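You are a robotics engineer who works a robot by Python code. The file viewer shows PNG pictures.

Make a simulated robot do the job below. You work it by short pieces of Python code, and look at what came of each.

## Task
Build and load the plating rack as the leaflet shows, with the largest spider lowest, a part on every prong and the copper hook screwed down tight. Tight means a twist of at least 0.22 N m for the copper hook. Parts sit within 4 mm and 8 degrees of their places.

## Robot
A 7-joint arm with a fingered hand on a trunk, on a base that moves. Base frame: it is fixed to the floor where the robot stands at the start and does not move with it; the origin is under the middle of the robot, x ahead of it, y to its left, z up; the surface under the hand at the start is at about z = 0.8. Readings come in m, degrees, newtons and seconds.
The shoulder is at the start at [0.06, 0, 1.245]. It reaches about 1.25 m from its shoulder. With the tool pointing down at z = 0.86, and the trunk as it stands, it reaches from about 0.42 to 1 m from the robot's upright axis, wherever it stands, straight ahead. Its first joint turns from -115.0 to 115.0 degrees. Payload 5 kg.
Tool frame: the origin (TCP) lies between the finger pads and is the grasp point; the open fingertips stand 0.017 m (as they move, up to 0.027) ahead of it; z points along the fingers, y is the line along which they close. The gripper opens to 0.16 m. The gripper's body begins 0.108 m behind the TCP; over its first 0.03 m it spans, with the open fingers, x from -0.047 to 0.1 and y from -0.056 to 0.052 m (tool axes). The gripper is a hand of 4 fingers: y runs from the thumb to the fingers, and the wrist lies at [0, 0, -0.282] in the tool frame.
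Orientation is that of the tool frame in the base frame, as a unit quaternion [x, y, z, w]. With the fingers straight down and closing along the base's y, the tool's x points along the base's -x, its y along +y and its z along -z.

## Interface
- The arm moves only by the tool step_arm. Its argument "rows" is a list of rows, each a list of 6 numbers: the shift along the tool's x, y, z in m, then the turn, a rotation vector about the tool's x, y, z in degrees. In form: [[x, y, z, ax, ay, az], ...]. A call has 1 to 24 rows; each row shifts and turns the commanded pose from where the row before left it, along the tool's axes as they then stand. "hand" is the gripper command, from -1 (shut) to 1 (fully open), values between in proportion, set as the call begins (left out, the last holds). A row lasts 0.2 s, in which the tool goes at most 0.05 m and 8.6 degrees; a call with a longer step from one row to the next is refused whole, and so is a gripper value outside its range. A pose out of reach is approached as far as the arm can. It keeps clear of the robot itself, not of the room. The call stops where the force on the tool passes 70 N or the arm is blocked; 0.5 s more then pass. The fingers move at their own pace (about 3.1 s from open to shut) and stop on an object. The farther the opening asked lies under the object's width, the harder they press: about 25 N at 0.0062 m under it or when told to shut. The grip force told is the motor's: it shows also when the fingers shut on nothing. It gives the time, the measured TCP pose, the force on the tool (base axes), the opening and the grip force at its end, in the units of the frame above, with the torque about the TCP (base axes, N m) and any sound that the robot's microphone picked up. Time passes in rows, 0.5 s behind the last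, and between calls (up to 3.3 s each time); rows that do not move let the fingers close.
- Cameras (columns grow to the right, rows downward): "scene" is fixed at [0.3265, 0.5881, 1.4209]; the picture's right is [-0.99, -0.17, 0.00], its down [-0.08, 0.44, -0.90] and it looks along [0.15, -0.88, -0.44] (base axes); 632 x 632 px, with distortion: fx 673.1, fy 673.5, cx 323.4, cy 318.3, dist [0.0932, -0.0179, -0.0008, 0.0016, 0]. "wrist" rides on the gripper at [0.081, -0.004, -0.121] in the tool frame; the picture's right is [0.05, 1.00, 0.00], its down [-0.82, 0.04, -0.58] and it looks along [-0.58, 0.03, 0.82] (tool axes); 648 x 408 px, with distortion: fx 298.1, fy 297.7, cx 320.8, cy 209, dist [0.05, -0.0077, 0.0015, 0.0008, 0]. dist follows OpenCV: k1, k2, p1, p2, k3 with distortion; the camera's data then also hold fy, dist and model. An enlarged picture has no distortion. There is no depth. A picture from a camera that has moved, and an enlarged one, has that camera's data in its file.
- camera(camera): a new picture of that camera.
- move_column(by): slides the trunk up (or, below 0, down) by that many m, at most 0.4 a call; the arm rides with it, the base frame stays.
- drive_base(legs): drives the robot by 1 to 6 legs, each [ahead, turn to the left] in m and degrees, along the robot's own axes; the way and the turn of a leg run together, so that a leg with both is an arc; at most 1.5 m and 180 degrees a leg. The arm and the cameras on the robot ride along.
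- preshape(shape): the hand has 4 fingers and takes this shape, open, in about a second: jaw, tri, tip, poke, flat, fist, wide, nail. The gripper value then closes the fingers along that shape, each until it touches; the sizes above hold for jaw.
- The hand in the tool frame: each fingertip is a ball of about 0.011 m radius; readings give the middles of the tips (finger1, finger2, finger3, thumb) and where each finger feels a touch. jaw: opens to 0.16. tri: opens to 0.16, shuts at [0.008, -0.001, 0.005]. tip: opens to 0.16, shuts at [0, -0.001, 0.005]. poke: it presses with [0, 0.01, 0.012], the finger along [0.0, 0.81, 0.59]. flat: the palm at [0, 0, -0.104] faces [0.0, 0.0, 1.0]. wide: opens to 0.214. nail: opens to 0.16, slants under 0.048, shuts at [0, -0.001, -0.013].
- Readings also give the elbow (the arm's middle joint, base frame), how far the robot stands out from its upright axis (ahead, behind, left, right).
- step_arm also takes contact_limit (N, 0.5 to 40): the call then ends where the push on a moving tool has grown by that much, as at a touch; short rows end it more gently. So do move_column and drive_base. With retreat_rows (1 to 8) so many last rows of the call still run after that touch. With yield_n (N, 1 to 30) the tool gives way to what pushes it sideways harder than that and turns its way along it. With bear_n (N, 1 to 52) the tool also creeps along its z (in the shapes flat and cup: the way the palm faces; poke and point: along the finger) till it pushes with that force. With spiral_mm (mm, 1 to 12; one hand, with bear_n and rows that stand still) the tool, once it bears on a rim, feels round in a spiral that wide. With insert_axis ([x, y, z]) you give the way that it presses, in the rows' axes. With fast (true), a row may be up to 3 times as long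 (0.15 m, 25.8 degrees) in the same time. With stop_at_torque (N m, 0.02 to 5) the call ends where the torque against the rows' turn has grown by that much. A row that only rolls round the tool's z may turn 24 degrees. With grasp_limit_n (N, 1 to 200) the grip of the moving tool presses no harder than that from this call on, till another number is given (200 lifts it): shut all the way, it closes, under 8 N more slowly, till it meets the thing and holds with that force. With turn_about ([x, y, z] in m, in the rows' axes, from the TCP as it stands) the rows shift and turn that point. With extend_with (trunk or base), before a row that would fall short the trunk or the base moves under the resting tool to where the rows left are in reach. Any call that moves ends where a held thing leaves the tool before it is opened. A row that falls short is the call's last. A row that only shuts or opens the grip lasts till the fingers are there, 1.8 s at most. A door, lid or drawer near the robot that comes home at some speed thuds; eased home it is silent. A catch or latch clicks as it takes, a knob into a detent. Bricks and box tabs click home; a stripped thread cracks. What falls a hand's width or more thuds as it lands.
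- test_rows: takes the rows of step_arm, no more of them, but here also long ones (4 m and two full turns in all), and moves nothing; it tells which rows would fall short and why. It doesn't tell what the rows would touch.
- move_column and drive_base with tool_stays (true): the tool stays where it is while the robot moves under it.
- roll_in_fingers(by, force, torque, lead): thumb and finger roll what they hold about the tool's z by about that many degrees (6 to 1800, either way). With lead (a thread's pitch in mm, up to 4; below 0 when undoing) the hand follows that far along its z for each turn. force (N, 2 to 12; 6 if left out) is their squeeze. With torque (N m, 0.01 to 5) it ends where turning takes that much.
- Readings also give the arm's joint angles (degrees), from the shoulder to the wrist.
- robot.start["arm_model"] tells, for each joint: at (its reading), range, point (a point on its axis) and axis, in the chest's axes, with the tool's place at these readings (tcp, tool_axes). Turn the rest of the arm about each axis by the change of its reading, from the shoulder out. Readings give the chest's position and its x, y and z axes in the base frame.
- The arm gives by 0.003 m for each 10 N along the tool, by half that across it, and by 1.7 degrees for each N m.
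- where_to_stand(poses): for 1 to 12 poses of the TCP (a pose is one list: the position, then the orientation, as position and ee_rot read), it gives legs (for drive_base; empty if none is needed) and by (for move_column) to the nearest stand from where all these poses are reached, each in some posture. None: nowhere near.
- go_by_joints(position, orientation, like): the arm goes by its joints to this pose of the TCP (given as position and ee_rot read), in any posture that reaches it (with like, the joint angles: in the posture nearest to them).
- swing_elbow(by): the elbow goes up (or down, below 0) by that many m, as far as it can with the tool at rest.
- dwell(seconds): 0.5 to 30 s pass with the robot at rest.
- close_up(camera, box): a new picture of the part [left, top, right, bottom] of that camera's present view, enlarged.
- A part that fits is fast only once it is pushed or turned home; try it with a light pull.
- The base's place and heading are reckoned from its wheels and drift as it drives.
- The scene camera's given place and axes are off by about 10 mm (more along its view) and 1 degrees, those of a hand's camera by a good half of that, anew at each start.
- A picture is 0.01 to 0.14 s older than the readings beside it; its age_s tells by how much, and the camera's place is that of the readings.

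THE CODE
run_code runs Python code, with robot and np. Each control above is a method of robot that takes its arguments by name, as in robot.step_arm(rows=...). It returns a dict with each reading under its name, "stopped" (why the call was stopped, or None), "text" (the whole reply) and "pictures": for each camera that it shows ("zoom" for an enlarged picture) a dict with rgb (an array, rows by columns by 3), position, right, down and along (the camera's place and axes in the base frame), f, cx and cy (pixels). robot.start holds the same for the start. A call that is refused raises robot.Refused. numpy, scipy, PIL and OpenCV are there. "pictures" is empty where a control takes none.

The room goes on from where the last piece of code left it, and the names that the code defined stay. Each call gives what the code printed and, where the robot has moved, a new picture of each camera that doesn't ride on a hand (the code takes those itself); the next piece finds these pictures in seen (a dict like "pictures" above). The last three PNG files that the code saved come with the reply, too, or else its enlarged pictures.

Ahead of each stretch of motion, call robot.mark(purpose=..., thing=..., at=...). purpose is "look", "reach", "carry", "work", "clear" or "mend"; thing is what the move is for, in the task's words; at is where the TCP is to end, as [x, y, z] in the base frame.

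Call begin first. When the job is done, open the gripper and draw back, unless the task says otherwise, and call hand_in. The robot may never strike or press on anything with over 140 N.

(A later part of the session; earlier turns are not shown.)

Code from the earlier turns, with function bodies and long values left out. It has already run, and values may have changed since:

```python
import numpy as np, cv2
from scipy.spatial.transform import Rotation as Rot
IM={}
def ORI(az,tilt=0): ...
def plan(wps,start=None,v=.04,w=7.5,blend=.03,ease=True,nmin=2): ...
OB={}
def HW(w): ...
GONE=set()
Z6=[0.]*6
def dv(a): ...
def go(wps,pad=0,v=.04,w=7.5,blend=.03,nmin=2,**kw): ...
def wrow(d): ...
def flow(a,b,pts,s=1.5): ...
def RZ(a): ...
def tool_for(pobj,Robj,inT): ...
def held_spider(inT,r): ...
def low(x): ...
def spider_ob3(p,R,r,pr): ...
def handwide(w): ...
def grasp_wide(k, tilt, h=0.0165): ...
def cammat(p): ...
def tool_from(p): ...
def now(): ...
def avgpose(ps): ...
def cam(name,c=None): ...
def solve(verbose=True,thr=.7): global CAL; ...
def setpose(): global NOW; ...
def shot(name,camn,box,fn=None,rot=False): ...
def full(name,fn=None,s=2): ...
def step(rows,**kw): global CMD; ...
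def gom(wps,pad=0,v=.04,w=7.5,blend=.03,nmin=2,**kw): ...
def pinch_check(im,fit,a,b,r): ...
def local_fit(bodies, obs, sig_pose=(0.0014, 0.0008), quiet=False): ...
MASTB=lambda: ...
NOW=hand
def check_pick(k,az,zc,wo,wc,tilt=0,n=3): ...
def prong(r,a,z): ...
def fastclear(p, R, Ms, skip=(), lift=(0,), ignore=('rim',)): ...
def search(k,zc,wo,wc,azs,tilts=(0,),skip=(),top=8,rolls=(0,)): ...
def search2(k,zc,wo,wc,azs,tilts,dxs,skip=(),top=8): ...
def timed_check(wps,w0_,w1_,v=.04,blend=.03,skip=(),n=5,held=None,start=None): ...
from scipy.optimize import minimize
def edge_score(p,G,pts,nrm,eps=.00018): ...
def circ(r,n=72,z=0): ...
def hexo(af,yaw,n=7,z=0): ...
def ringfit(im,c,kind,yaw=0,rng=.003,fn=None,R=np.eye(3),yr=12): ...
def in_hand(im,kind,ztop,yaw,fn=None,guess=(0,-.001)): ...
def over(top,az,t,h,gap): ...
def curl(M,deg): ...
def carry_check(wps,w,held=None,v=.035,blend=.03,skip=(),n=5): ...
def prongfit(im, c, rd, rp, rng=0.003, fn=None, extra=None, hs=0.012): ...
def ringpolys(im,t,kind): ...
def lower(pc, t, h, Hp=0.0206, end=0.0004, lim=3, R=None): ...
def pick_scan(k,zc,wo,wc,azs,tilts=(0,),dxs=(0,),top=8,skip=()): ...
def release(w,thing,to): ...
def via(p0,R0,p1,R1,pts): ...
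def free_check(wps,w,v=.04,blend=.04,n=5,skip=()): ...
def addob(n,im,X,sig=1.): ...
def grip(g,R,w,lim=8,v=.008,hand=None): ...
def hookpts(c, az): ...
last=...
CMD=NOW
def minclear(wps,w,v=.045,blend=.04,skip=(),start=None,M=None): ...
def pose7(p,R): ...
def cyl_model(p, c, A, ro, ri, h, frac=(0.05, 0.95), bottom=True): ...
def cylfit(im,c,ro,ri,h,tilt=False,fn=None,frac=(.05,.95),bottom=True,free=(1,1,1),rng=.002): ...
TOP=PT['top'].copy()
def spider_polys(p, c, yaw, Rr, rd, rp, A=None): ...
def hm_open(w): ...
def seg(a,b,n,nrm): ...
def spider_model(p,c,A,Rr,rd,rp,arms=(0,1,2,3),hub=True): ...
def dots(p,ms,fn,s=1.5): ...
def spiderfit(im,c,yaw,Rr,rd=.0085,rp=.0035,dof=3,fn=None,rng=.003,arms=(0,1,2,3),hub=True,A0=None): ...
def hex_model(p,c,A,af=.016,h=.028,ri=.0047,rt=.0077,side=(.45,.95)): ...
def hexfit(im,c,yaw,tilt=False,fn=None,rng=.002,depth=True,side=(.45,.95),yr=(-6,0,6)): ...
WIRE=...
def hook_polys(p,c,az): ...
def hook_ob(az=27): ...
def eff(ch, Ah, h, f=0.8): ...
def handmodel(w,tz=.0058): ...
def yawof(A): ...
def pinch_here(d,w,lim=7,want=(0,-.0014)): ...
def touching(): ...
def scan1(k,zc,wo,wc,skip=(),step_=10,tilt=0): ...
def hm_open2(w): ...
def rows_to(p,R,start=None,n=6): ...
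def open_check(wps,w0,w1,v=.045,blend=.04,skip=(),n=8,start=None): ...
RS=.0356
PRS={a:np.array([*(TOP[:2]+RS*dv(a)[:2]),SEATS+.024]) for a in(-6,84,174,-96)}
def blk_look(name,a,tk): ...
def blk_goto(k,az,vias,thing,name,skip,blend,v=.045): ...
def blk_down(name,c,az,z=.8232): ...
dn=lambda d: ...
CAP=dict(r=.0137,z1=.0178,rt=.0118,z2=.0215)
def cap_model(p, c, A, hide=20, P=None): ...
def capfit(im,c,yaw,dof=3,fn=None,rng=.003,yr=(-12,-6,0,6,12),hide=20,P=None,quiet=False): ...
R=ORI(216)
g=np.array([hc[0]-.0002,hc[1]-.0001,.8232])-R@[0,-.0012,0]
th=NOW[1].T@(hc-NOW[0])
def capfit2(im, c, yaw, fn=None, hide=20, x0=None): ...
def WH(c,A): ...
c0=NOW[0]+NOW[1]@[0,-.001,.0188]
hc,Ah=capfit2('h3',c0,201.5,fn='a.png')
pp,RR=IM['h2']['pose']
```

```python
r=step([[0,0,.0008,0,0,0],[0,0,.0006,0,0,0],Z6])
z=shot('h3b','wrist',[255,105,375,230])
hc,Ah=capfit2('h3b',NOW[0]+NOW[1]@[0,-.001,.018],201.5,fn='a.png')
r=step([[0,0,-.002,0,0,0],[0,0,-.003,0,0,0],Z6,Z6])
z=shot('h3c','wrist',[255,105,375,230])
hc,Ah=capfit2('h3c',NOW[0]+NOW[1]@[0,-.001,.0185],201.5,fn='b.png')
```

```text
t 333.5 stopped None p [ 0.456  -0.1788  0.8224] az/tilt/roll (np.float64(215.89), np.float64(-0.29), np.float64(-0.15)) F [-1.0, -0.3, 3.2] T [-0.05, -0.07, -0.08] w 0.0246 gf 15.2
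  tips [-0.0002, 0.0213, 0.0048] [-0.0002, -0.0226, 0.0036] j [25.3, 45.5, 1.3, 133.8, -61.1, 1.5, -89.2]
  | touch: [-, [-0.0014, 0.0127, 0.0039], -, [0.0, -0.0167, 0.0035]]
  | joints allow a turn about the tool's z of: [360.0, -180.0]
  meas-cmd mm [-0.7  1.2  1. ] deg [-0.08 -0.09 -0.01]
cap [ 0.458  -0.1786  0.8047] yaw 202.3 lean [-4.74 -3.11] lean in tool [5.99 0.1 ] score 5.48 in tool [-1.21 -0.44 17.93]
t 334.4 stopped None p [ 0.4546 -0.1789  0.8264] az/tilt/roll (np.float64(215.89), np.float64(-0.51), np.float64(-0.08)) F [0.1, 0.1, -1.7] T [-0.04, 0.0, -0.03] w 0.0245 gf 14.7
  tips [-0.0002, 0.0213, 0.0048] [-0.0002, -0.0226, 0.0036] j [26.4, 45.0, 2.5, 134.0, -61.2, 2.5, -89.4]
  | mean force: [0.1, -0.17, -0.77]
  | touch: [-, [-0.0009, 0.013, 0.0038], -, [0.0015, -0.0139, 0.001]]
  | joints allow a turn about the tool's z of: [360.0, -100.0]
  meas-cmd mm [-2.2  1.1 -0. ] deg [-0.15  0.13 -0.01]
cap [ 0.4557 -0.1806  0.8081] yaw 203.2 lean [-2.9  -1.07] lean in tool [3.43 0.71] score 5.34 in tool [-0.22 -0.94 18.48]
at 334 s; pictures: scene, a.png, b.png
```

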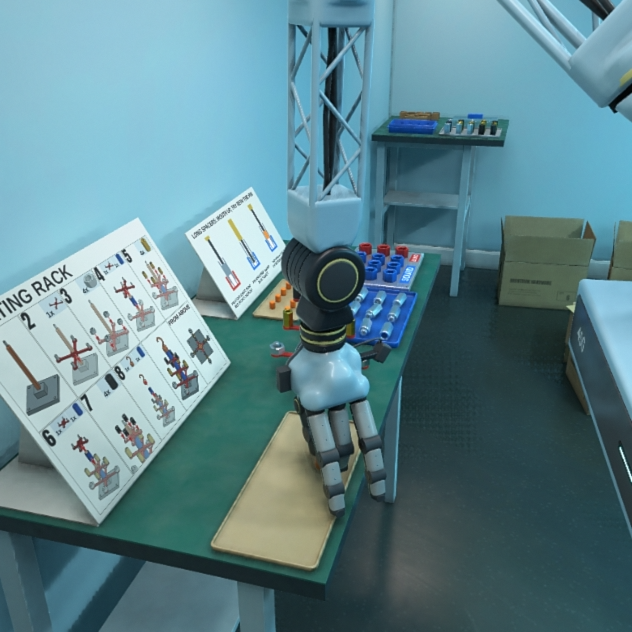

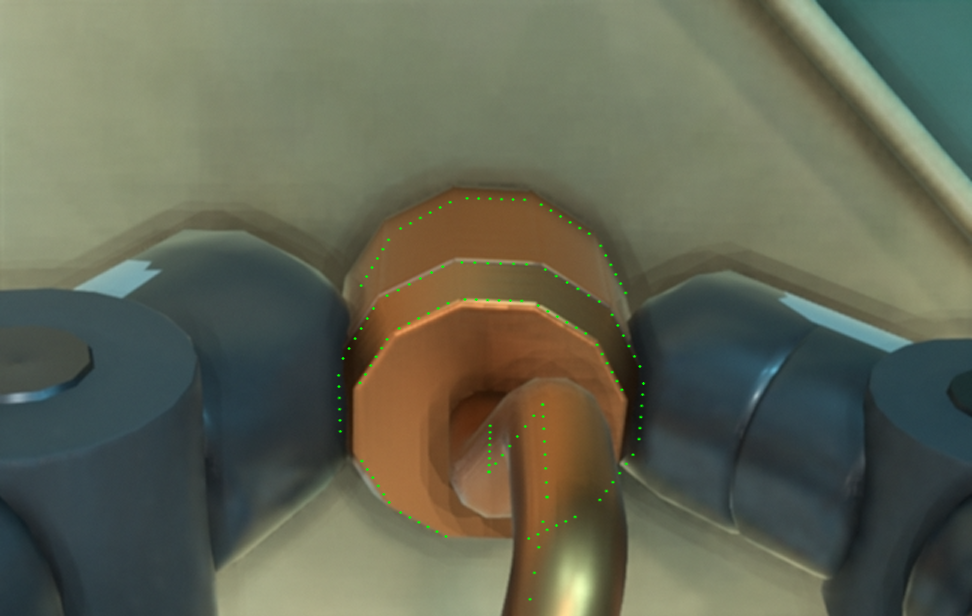

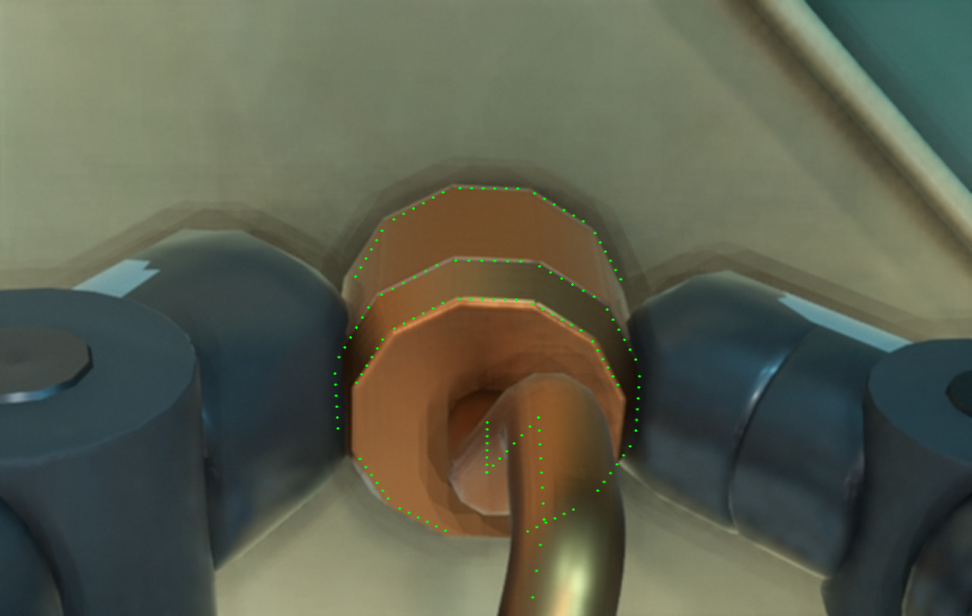

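```python
u=np.array([np.radians(2.2),np.radians(1.4),-1]);u/=np.linalg.norm(u)
def upright(R,u):
    w=R@u;ax=np.cross(w,[0,0,1.]);return Rot.from_rotvec(ax/np.linalg.norm(ax)*np.arcsin(np.linalg.norm(ax))).as_matrix()@R
th=np.array([-.0001,-.0009,.0187])
p0,R0=CMD;R1=upright(ORI(216),u);p1=TOP+[-.0015,0,.017]-R1@th
wps=via(p0,R0,p1,R1,[(p0+[0,0,.065],0.),((.49,-.30,1.05),.8)])
carry_check(wps,.024,held=[[0,-.001,.006,.014]],v=.03,blend=[.04,.06],skip=('hook','rim'),n=5)
r=go(wps,v=.03,blend=[.04,.06])
GONE.add('hook');OB.pop('hook',None)
z=shot('h4','wrist',[255,105,375,230])
hc,Ah=capfit2('h4',NOW[0]+NOW[1]@th,201.5,fn='c.png')
z=shot('h4w','wrist',[240,70,400,220])
ks=[ringfit('h4w',[*PRS[a][:2],.9662],'blk',0,rng=.004)[0] for a in(-96,174)];print(ks[0]-RS*dv(-96),ks[1]-RS*dv(174))
p=cam('h4w');dots(p,cyl_model(p,np.array([*TOP[:2],.9983]),np.eye(3),.0123,.0088,.04)+[k+circ(.0079,30)[0] for k in ks],'a.png')
zs=shot('h4s','scene',[285,195,365,305]);p=cam('h4s')
dots(p,cap_model(p,NOW[0]+NOW[1]@th,RZ(201.5),0)+cyl_model(p,TOP,np.eye(3),.004,0,.012),'b.png')
```

```text
15 rows [('held-mast', 15.7), ('th-mast', 17.7), ('f2-mast', 25.7)]
t 337.9 stopped None p [ 0.5083 -0.4327  1.0468] az/tilt/roll (np.float64(216.12), np.float64(-2.11), np.float64(1.29)) F [0.5, -0.1, -0.7] T [0.03, -0.03, 0.0] w 0.0245 gf 14.7
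  tips [-0.0002, 0.0213, 0.0048] [-0.0002, -0.0226, 0.0036] j [73.8, 37.9, 40.4, 107.7, -34.3, 49.0, -141.2]
  | touch: [-, [0.0, 0.0134, 0.0035], -, [0.0013, -0.0139, 0.001]]
  | joints allow a turn about the tool's z of: [360.0, -50.0]
  meas-cmd mm [-1.4  1.3  0.8] deg [-0.04 -0.13  0.15]
cap [ 0.5086 -0.4346  1.0289] yaw 201.4 lean [-1.29 -0.36] lean in tool [3.36 1.7 ] score 5.86 in tool [-0.44 -1.16 18.68]
ring [ 0.5074 -0.4694  0.9662] shift mm [0.23 0.71] yaw 0.1 score 5.68
ring [ 0.4766 -0.4304  0.9662] shift mm [1.07 0.58] yaw 0.5 score 6.01
[ 0.5111 -0.434   0.9662] [ 0.512  -0.4341  0.9662]
at 338 s; pictures: scene, c.png, a.png, b.png
```

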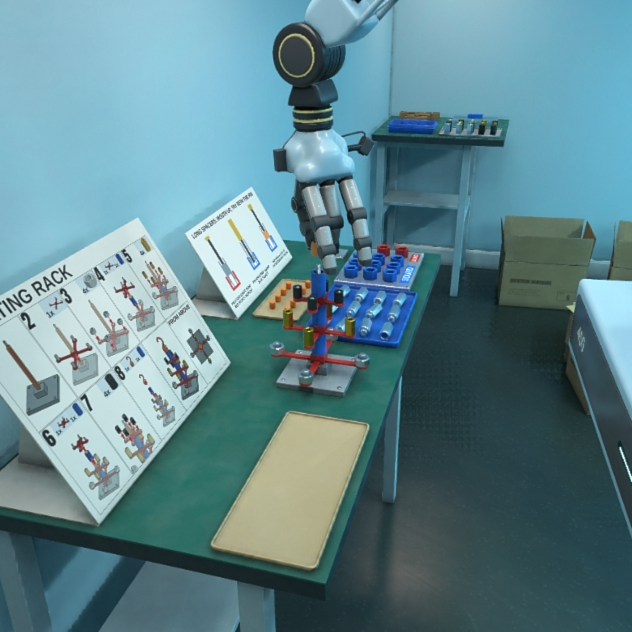

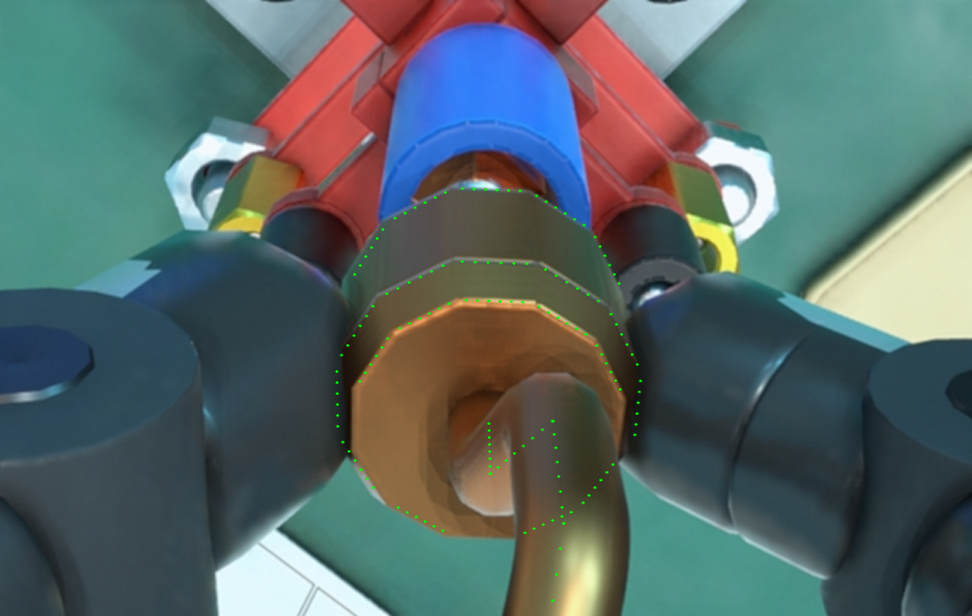

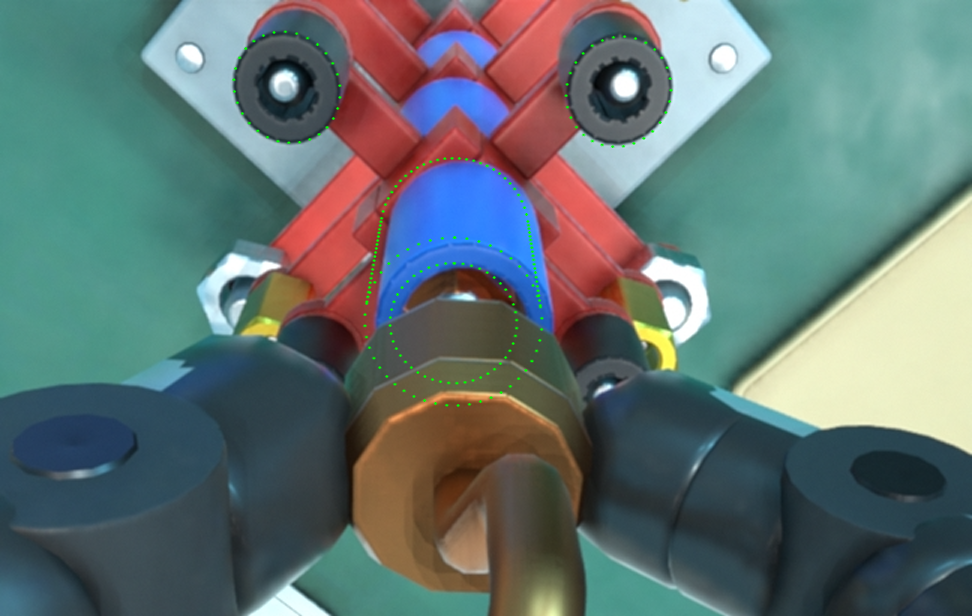

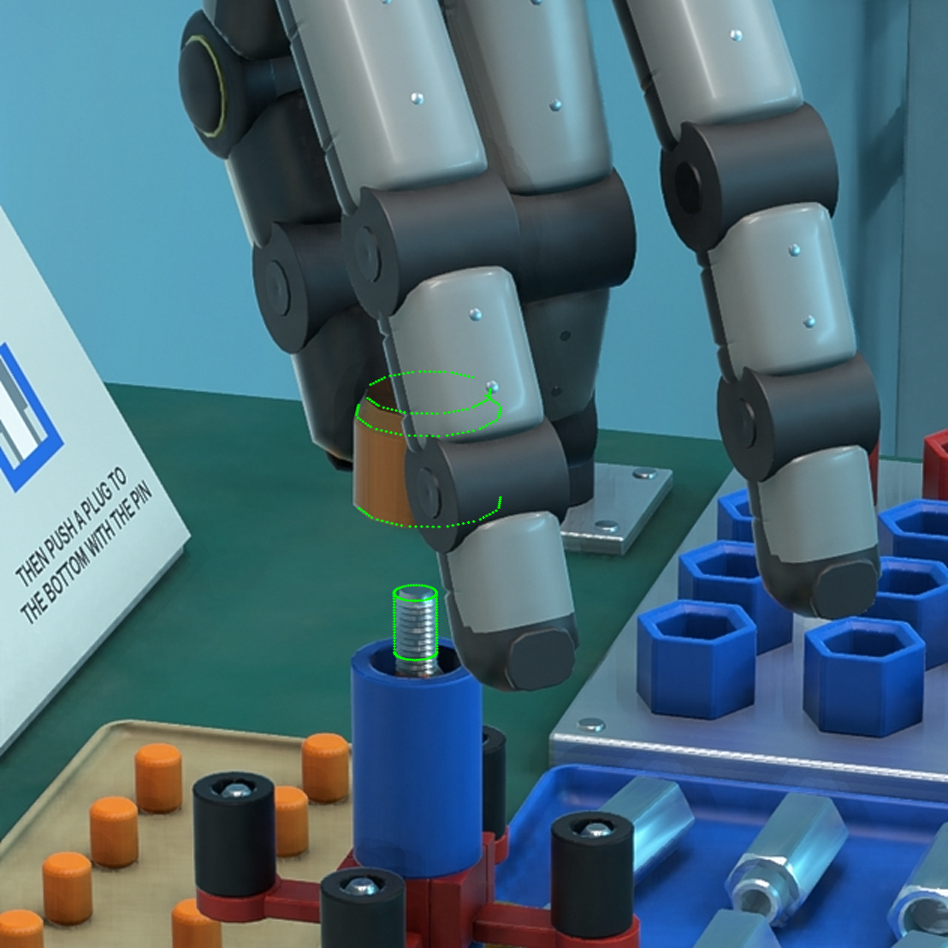

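```python
setpose()
z1=shot('k0w','wrist',[255,105,375,230],'k0w.png')
z2=shot('k0s','scene',[285,195,365,305],'k0s.png')
print(NOW, th, u)
```

```text
(array([ 0.5083, -0.4338,  1.0476]), array([[-0.8073, -0.5886, -0.0424],
       [-0.589 ,  0.8082, -0.0041],
       [ 0.0367,  0.0216, -0.9991]])) [-0.0001 -0.0009  0.0187] [ 0.0384  0.0244 -0.999 ]
at 338 s; pictures: k0w.png, k0s.png
```

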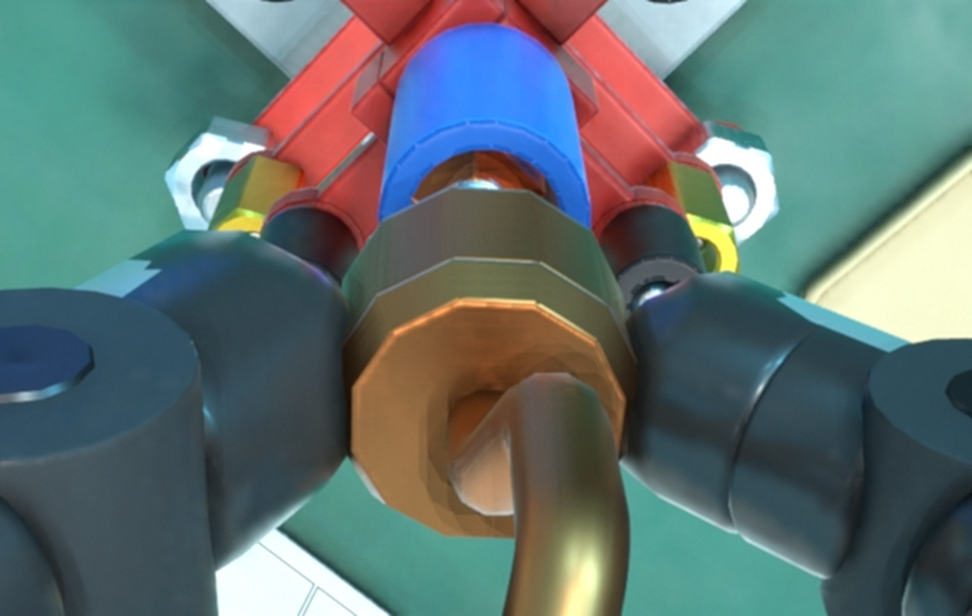

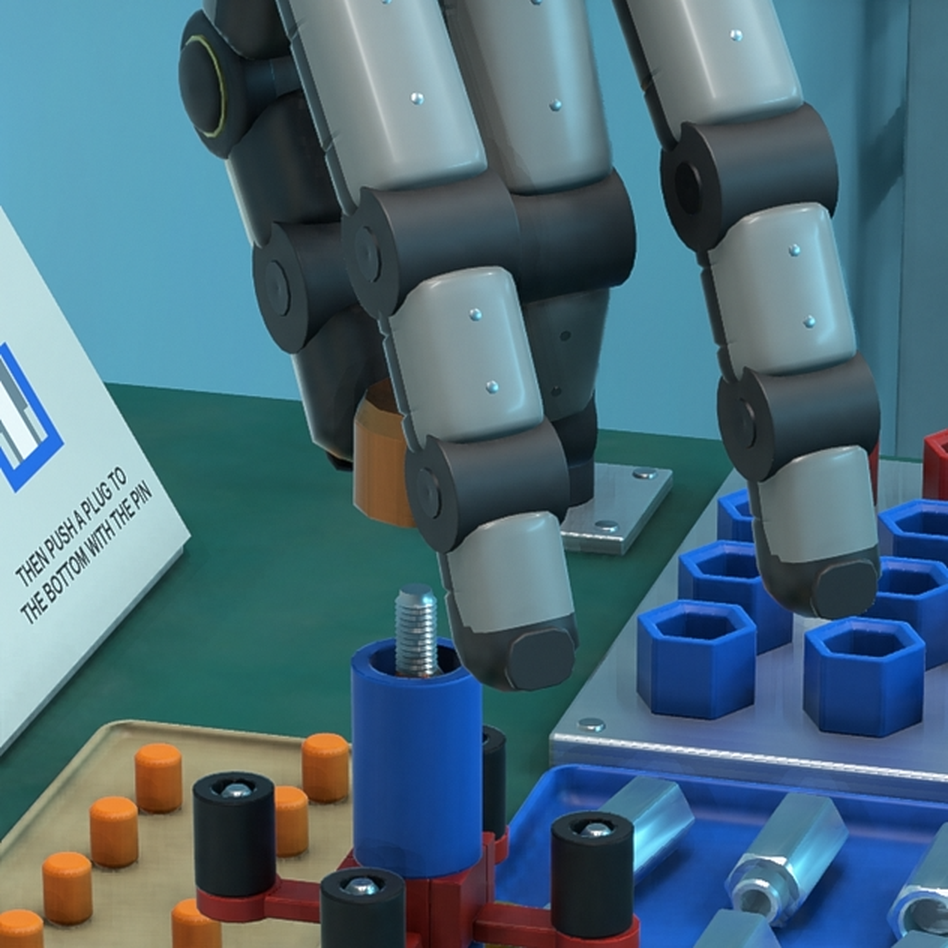

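```python
cs,_=cylfit('k0w',[.5114,-.4339,.9983],.0123,.0088,.040,fn='k0c.png',free=(1,1,0))
cb=NOW[0]+NOW[1]@th
print(cb, CAP)
cc,A,sc=capfit('k0w',cb,216+15,dof=3,fn='k0d.png',rng=.0015,yr=(-6,0,6))
print(cs-cc)
```

```text
cyl [ 0.5105 -0.4331  0.9982] x [-1.17 -0.27  1.18] axis [0. 0.] score 5.67
[ 0.5081 -0.4345  1.0289] {'r': 0.0137, 'z1': 0.0178, 'rt': 0.0118, 'z2': 0.0215}
cap [ 0.5084 -0.4352  1.0289] yaw 230.9 lean [0. 0.] score 5.2 in tool [ 0.05 -1.57 18.69]
[ 0.0021  0.002  -0.0307]
at 338 s; pictures: k0c.png, k0d.png
```

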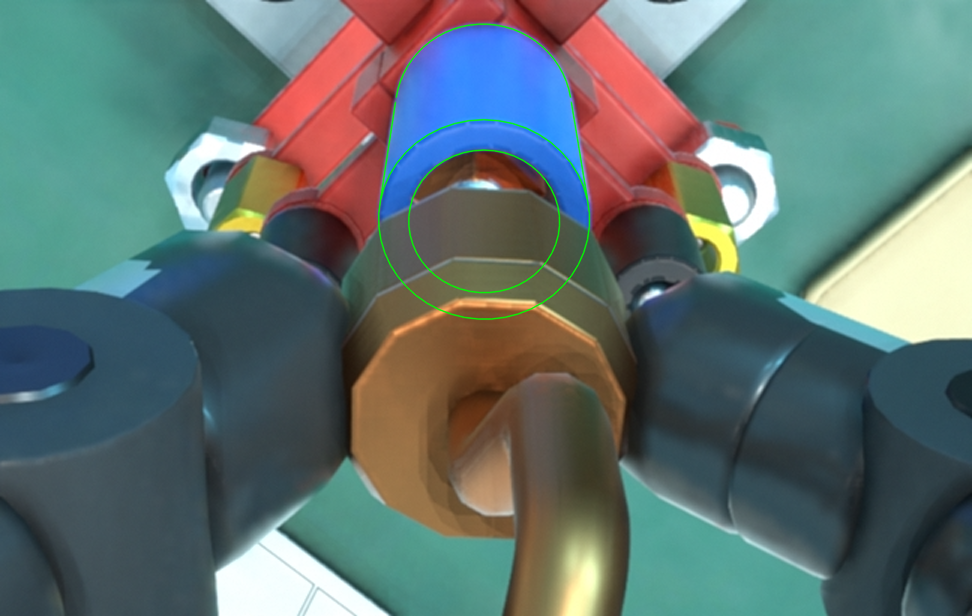

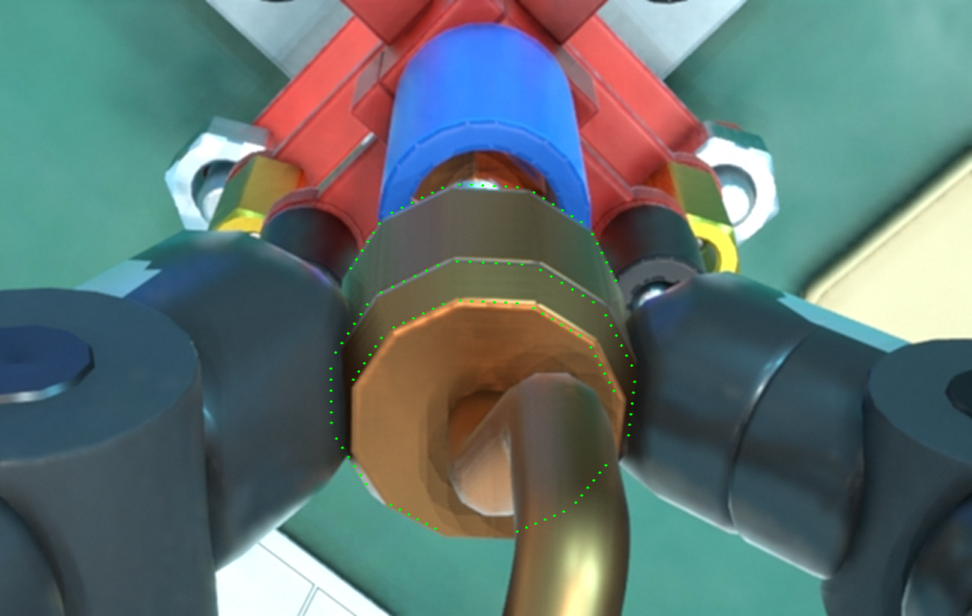

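```python
robot.mark(purpose='carry',thing='copper hook',at=[.5105,-.4332,1.027])
r=step([wrow([.0012,.0006,-.005]),wrow([.0008,.0004,-.006]),wrow([0,0,-.003])],contact_limit=4)
print(r['stopped'],NOW[0],last['contact_force'])
z1=shot('k1w','wrist',[255,105,375,230],'k1w.png')
z2=shot('k1s','scene',[295,225,345,285],'k1s.png')
cs,_=cylfit('k1w',[.5107,-.4334,.9983],.0123,.0088,.040,fn='k1c.png',free=(1,1,0))
cb=NOW[0]+NOW[1]@th;print(cb,cs-cb)
```

```text
t 338.9 stopped None p [ 0.5095 -0.4319  1.0332] az/tilt/roll (np.float64(216.12), np.float64(-2.11), np.float64(1.29)) F [0.3, 0.4, -1.8] T [0.04, 0.0, -0.01] w 0.0245 gf 14.6
  tips [-0.0002, 0.0213, 0.0048] [-0.0002, -0.0226, 0.0036] j [72.9, 39.0, 39.5, 107.9, -35.3, 47.7, -140.2]
  | touch: [-, [-0.0002, 0.0138, 0.0039], -, [0.0004, -0.0144, 0.0013]]
  | joints allow a turn about the tool's z of: [360.0, -50.0]
  meas-cmd mm [-2.2  1.1  1.2] deg [-0.04 -0.13  0.15]
None [ 0.5106 -0.4331  1.0334] [0.3, 0.4, -1.8]
cyl [ 0.5101 -0.4333  0.9981] x [-0.41 -0.42 -0.32] axis [0. 0.] score 5.51
[ 0.5104 -0.4338  1.0147] [-0.0003  0.0005 -0.0166]
at 339 s; pictures: scene, k1w.png, k1s.png, k1c.png
```

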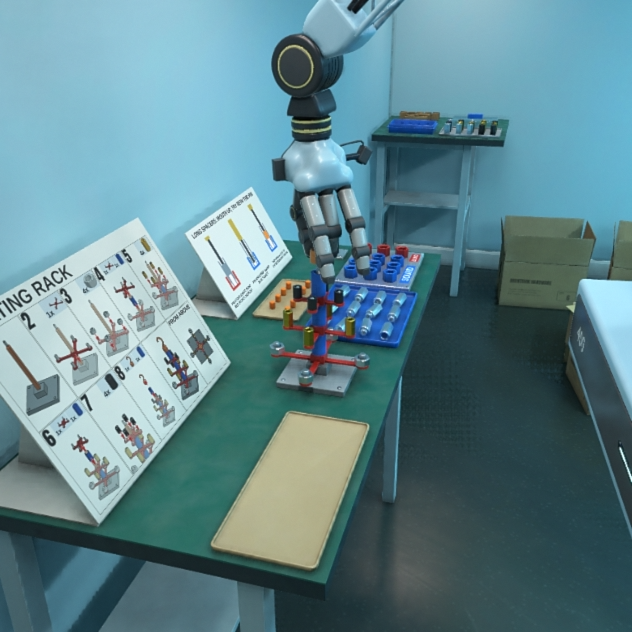

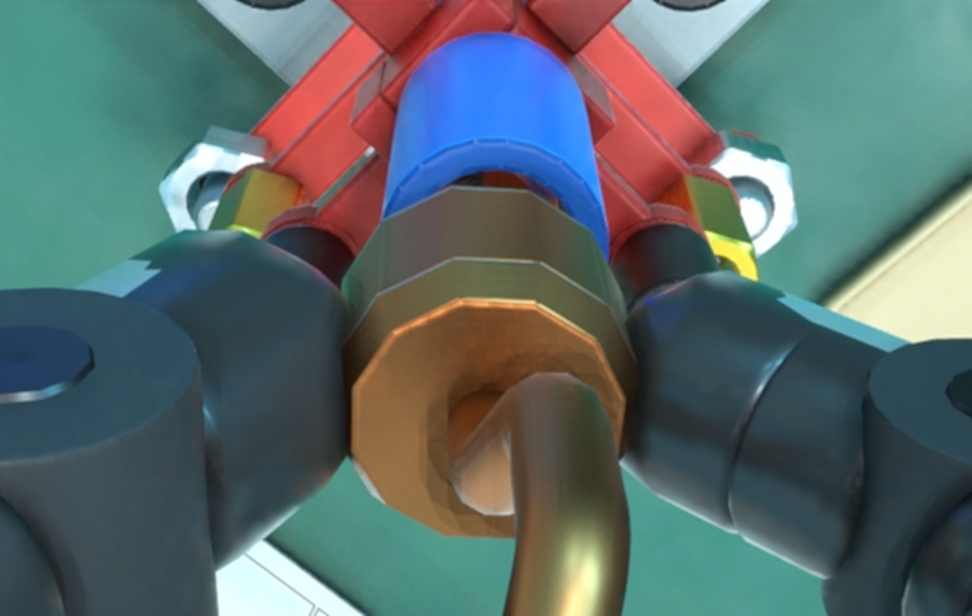

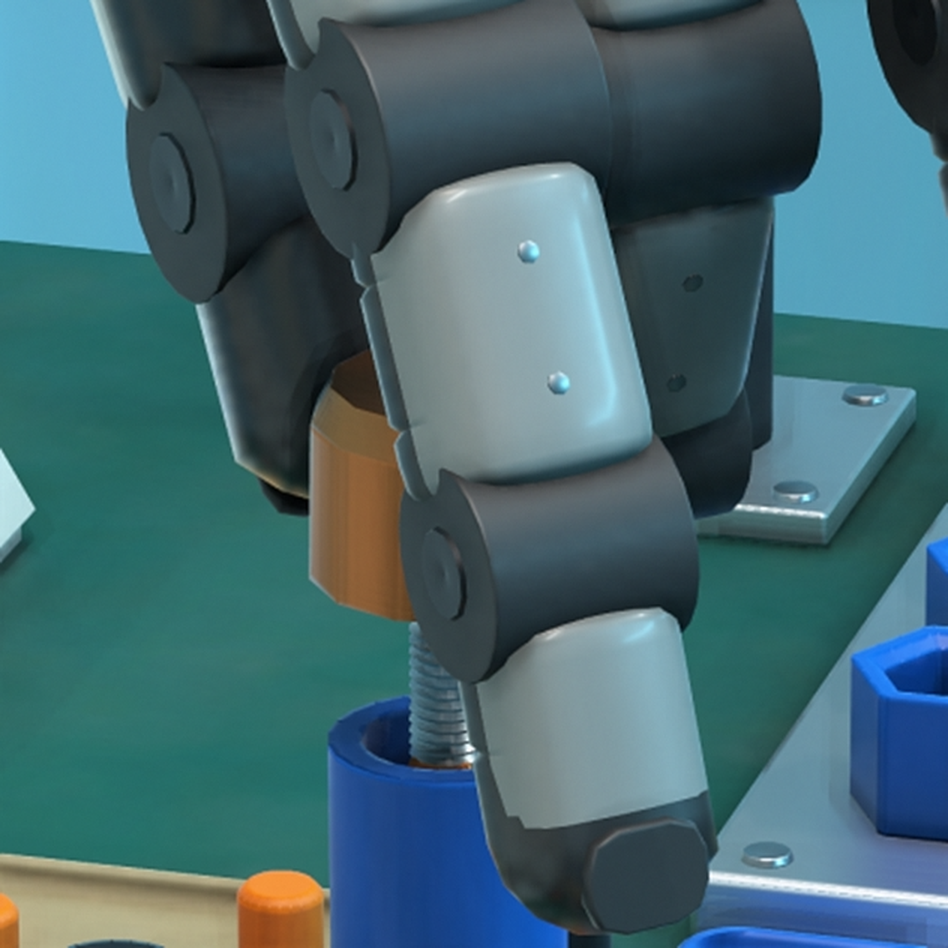

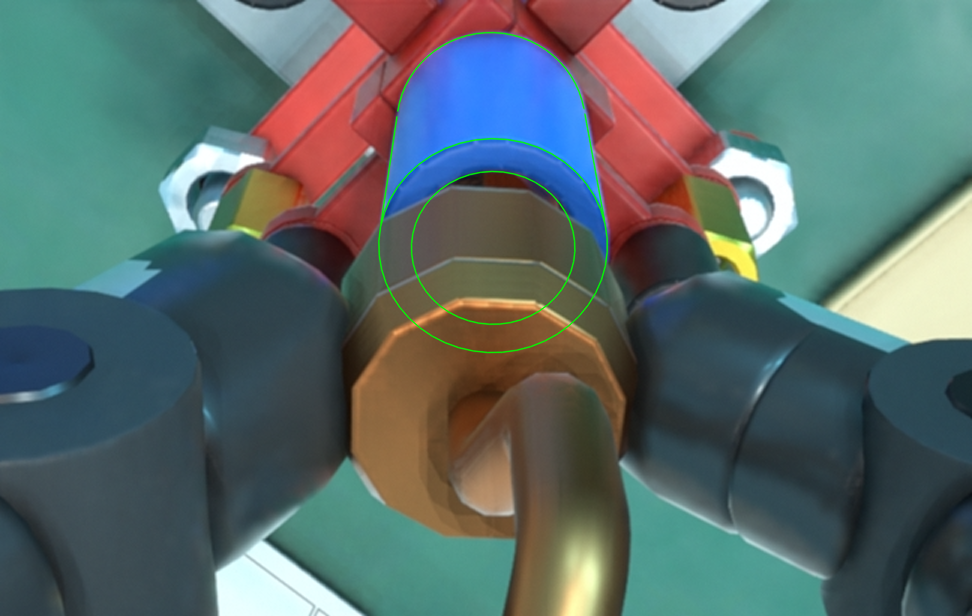

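```python
r=step([wrow([-.0005,.0003,-.002])]+[wrow([0,0,-.0015])]*7,contact_limit=3)
print(r['stopped'],NOW[0],last['contact_force'])
z1=shot('k2w','wrist',[255,105,375,230],'k2w.png')
z2=shot('k2s','scene',[295,225,345,285],'k2s.png')
cs,_=cylfit('k2w',[.5107,-.4334,.9983],.0123,.0088,.040,free=(1,1,0))
cb=NOW[0]+NOW[1]@th;print(cb,cs-cb)
```

```text
t 341.3 stopped stopped in row 8: the force on the tool changed by as much as was asked; the commanded pose now lies on the row's line, as far along as the tool got p [ 0.5095 -0.4319  1.02  ] az/tilt/roll (np.float64(216.12), np.float64(-2.11), np.float64(1.29)) F [-0.4, -1.7, -1.7] T [0.03, 0.02, 0.02] w 0.024 gf 15.4
  tips [0.0005, 0.0202, 0.0048] [0.0007, -0.0238, 0.0036] j [72.2, 39.9, 38.6, 108.1, -36.0, 46.7, -139.6]
  | touch: [-, [-0.0012, 0.0124, 0.0048], -, [0.0007, -0.0149, 0.0017]]
  | joints allow a turn about the tool's z of: [360.0, -50.0]
  | stopped in row 8: the force on the tool changed by as much as was asked; the commanded pose now lies on the row's line, as far along as the tool got
stopped in row 8: the force on the tool changed by as much as was asked; the commanded pose now lies on the row's line, as far along as the tool got [ 0.5095 -0.4325  1.0203] [-0.4, -1.7, -1.7]
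cyl [ 0.5093 -0.4333  0.9978] x [-0.99 -1.13  1.29] axis [0. 0.] score 4.73
[ 0.5093 -0.4332  1.0016] [-0.     -0.     -0.0038]
at 341 s; pictures: scene, k2w.png, k2s.png
```

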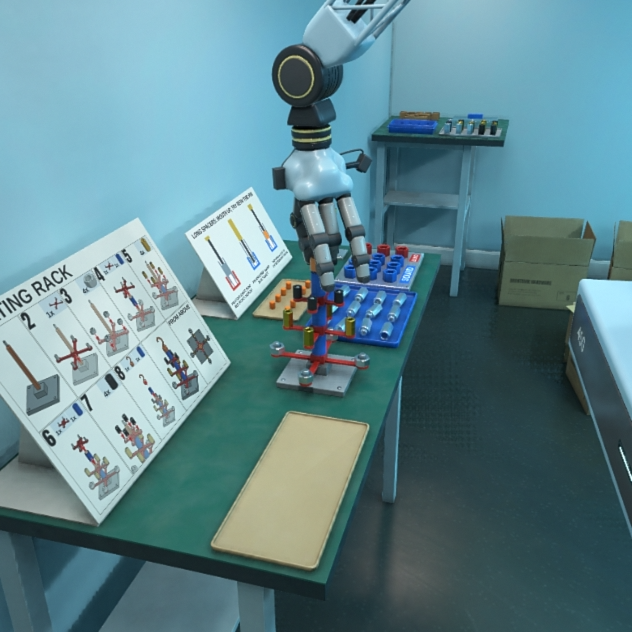

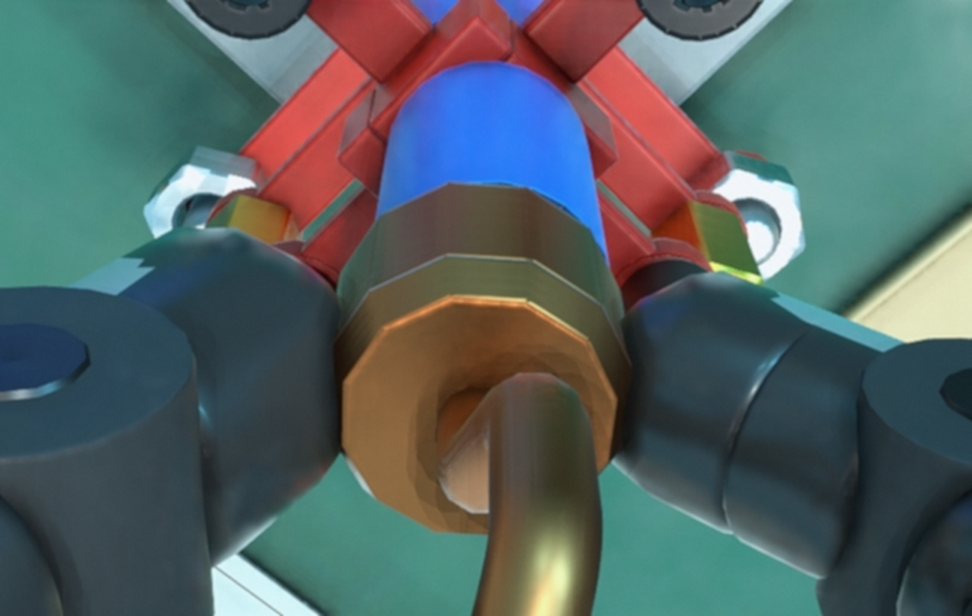

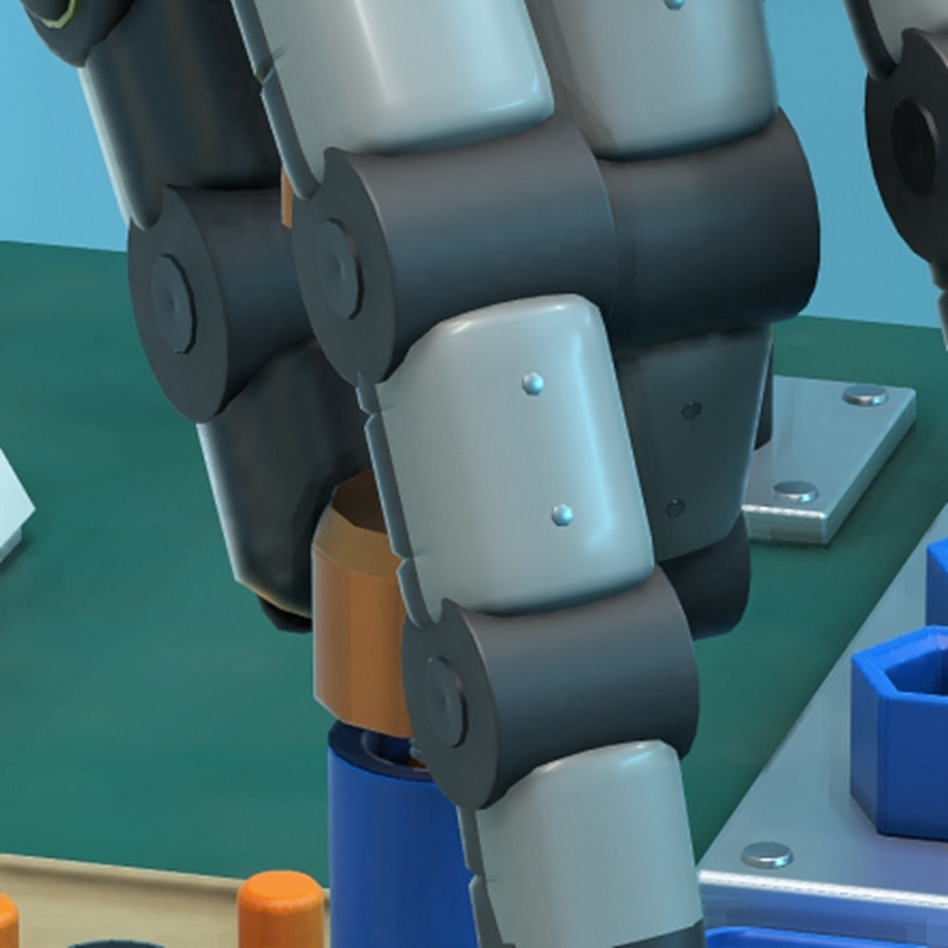

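```python
robot.mark(purpose='work',thing='copper hook',at=[.5095,-.4335,1.018])
p_before=NOW[0].copy()
r=step([[.0004,-.0006,0,0,0,0],[.0004,-.0005,0,0,0,0]]+[Z6]*3,bear_n=3)
print(r['text'][-500:])
print(NOW[0]-p_before)
z1=shot('k3w','wrist',[255,105,375,230],'k3w.png')
z2=shot('k3s','scene',[295,225,345,285],'k3s.png')
cs,_=cylfit('k3w',[.5097,-.4334,.9983],.0123,.0088,.040,free=(1,1,0))
cb=NOW[0]+NOW[1]@th
cc,A=capfit2('k3w',cb,216+15,fn='k3d.png')
```

```text
t 342.4 stopped None p [ 0.5096 -0.4322  1.0195] az/tilt/roll (np.float64(216.09), np.float64(-2.14), np.float64(1.18)) F [-1.9, 0.0, 3.4] T [0.07, 0.05, 0.0] w 0.0238 gf 14.9
  tips [0.0005, 0.0202, 0.0048] [-0.0003, -0.0234, 0.0038] j [72.2, 40.0, 38.6, 108.0, -36.1, 46.7, -139.6]
  | mean force: [-1.83, -0.42, 1.81]
  | touch: [-, [-0.0004, 0.0126, 0.0053], -, [0.0012, -0.0145, 0.0009]]
  | joints allow a turn about the tool's z of: [360.0, -50.0]
0038], [-0.0003, -0.0234, 0.0038]]
touch: [-, [-0.0004, 0.0126, 0.0053], -, [0.0012, -0.0145, 0.0009]]
joint angles: [72.2, 40.0, 38.6, 108.0, -36.1, 46.7, -139.6]
elbow: [0.1913, -0.3215, 1.6052]
joints allow a turn about the tool's z of: [360.0, -50.0]
trunk travel left (down, up): [-0.6, 0.39]
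robot x, y, heading: [0.0031, 0.002, -0.1]
stands out: [0.585, 0.31, 0.35, 0.507]
chest position: [-0.0015, -0.0001, 1.2458]
chest axes: [[1.0, 0.0, 0.0001], [0.0, 1.0, 0.0001], [-0.0001, -0.0001, 1.0]]
[ 0.0001 -0.0003 -0.0005]
cyl [ 0.5089 -0.4334  0.998 ] x [-0.53 -0.66  1.32] axis [0. 0.] score 4.76
cap [ 0.5097 -0.4338  1.0011] yaw 231.5 lean [-0.64 -0.86] lean in tool [3.13 0.91] score 6.3 in tool [-0.15 -1.37 18.69]
at 342 s; pictures: scene, k3w.png, k3s.png, k3d.png
```

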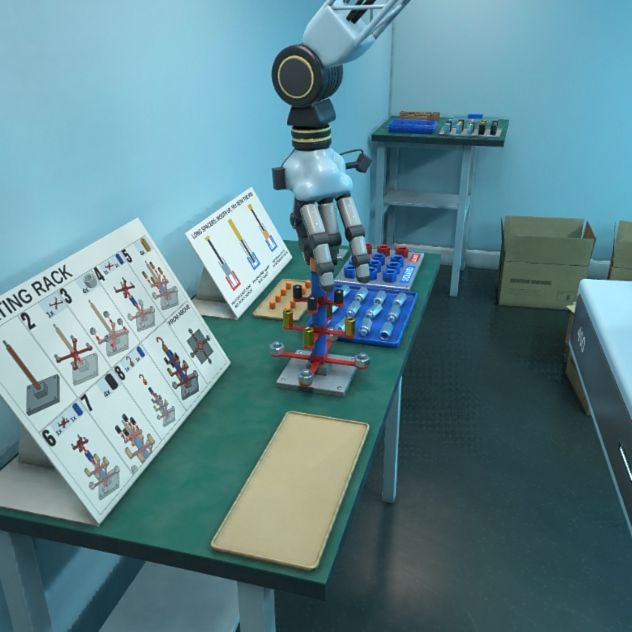

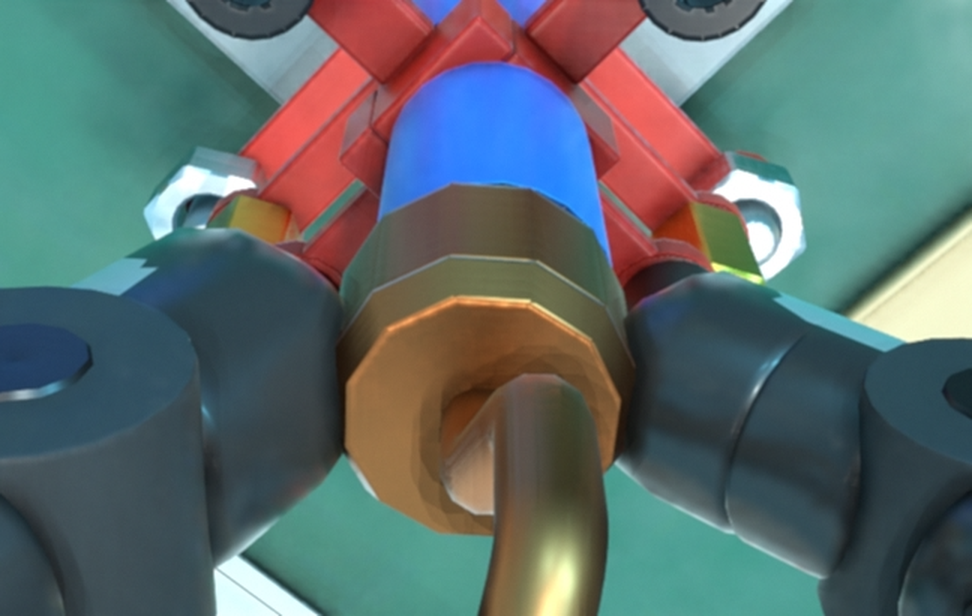

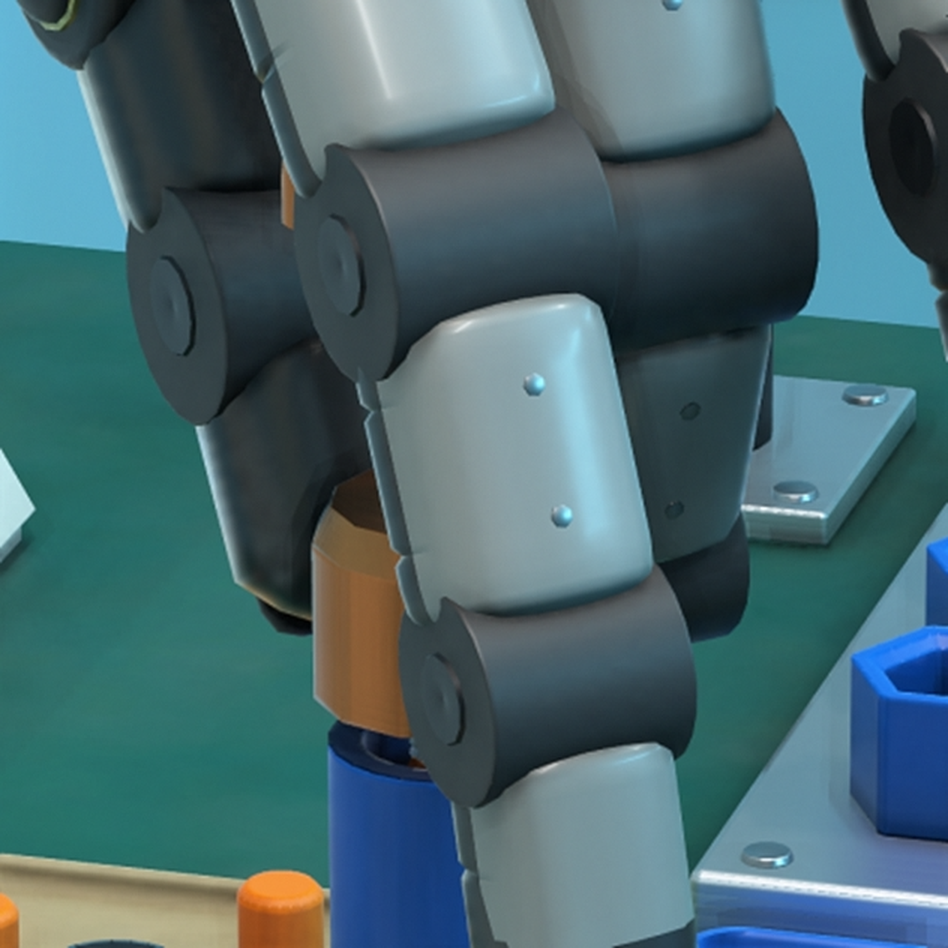

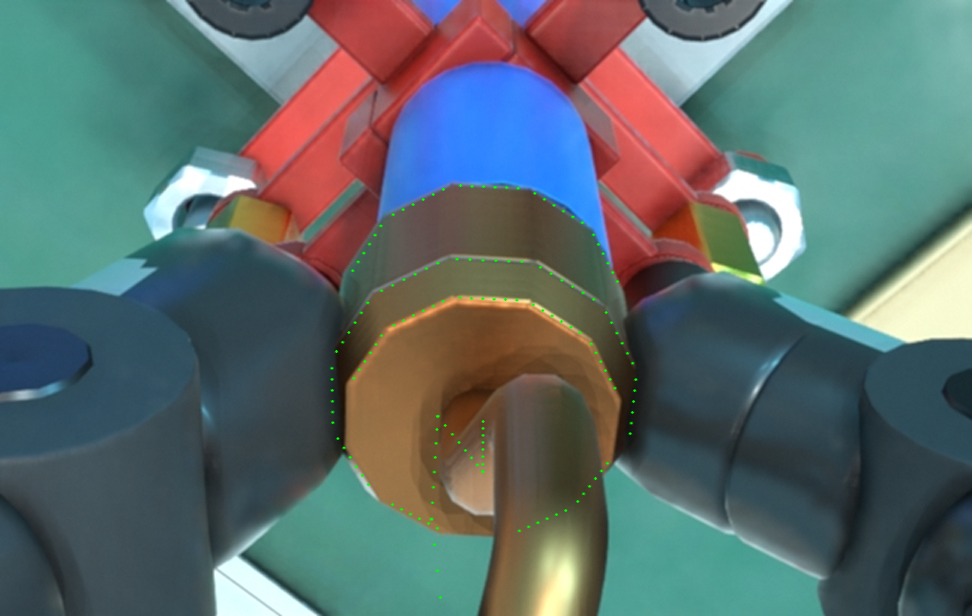

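```python
uu=NOW[1].T@np.array([0,0,-1.]);piv=[-.0001,-.0011,.0187]
def vrow(a): return [float(x) for x in np.r_[uu*.00125*a/360,uu*a]]
p_before=NOW[0].copy()
r=step([vrow(5)]+[vrow(8.5)]*23,bear_n=3,turn_about=piv,stop_at_torque=.13)
print(NOW[0]-p_before)
z1=shot('k4w','wrist',[255,105,375,230],'k4w.png')
z2=shot('k4s','scene',[295,225,345,285],'k4s.png')
```

```text
t 347.6 stopped None p [ 0.5095 -0.4343  1.019 ] az/tilt/roll (np.float64(15.26), np.float64(-2.22), np.float64(1.57)) F [-4.1, 0.3, -0.3] T [-0.08, -0.04, 0.03] w 0.0229 gf 15.0
  tips [-0.0001, 0.0205, 0.0055] [0.0002, -0.0243, 0.0043] j [36.1, 32.7, -10.6, 111.0, 12.1, 35.0, 20.0]
  | touch: [-, [-0.0011, 0.0119, 0.0057], -, [0.0003, -0.0145, 0.0018]]
  | joints allow a turn about the tool's z of: [190.0, -250.0]
[ 0.0001 -0.0021 -0.0005]
at 348 s; pictures: scene, k4w.png, k4s.png
```

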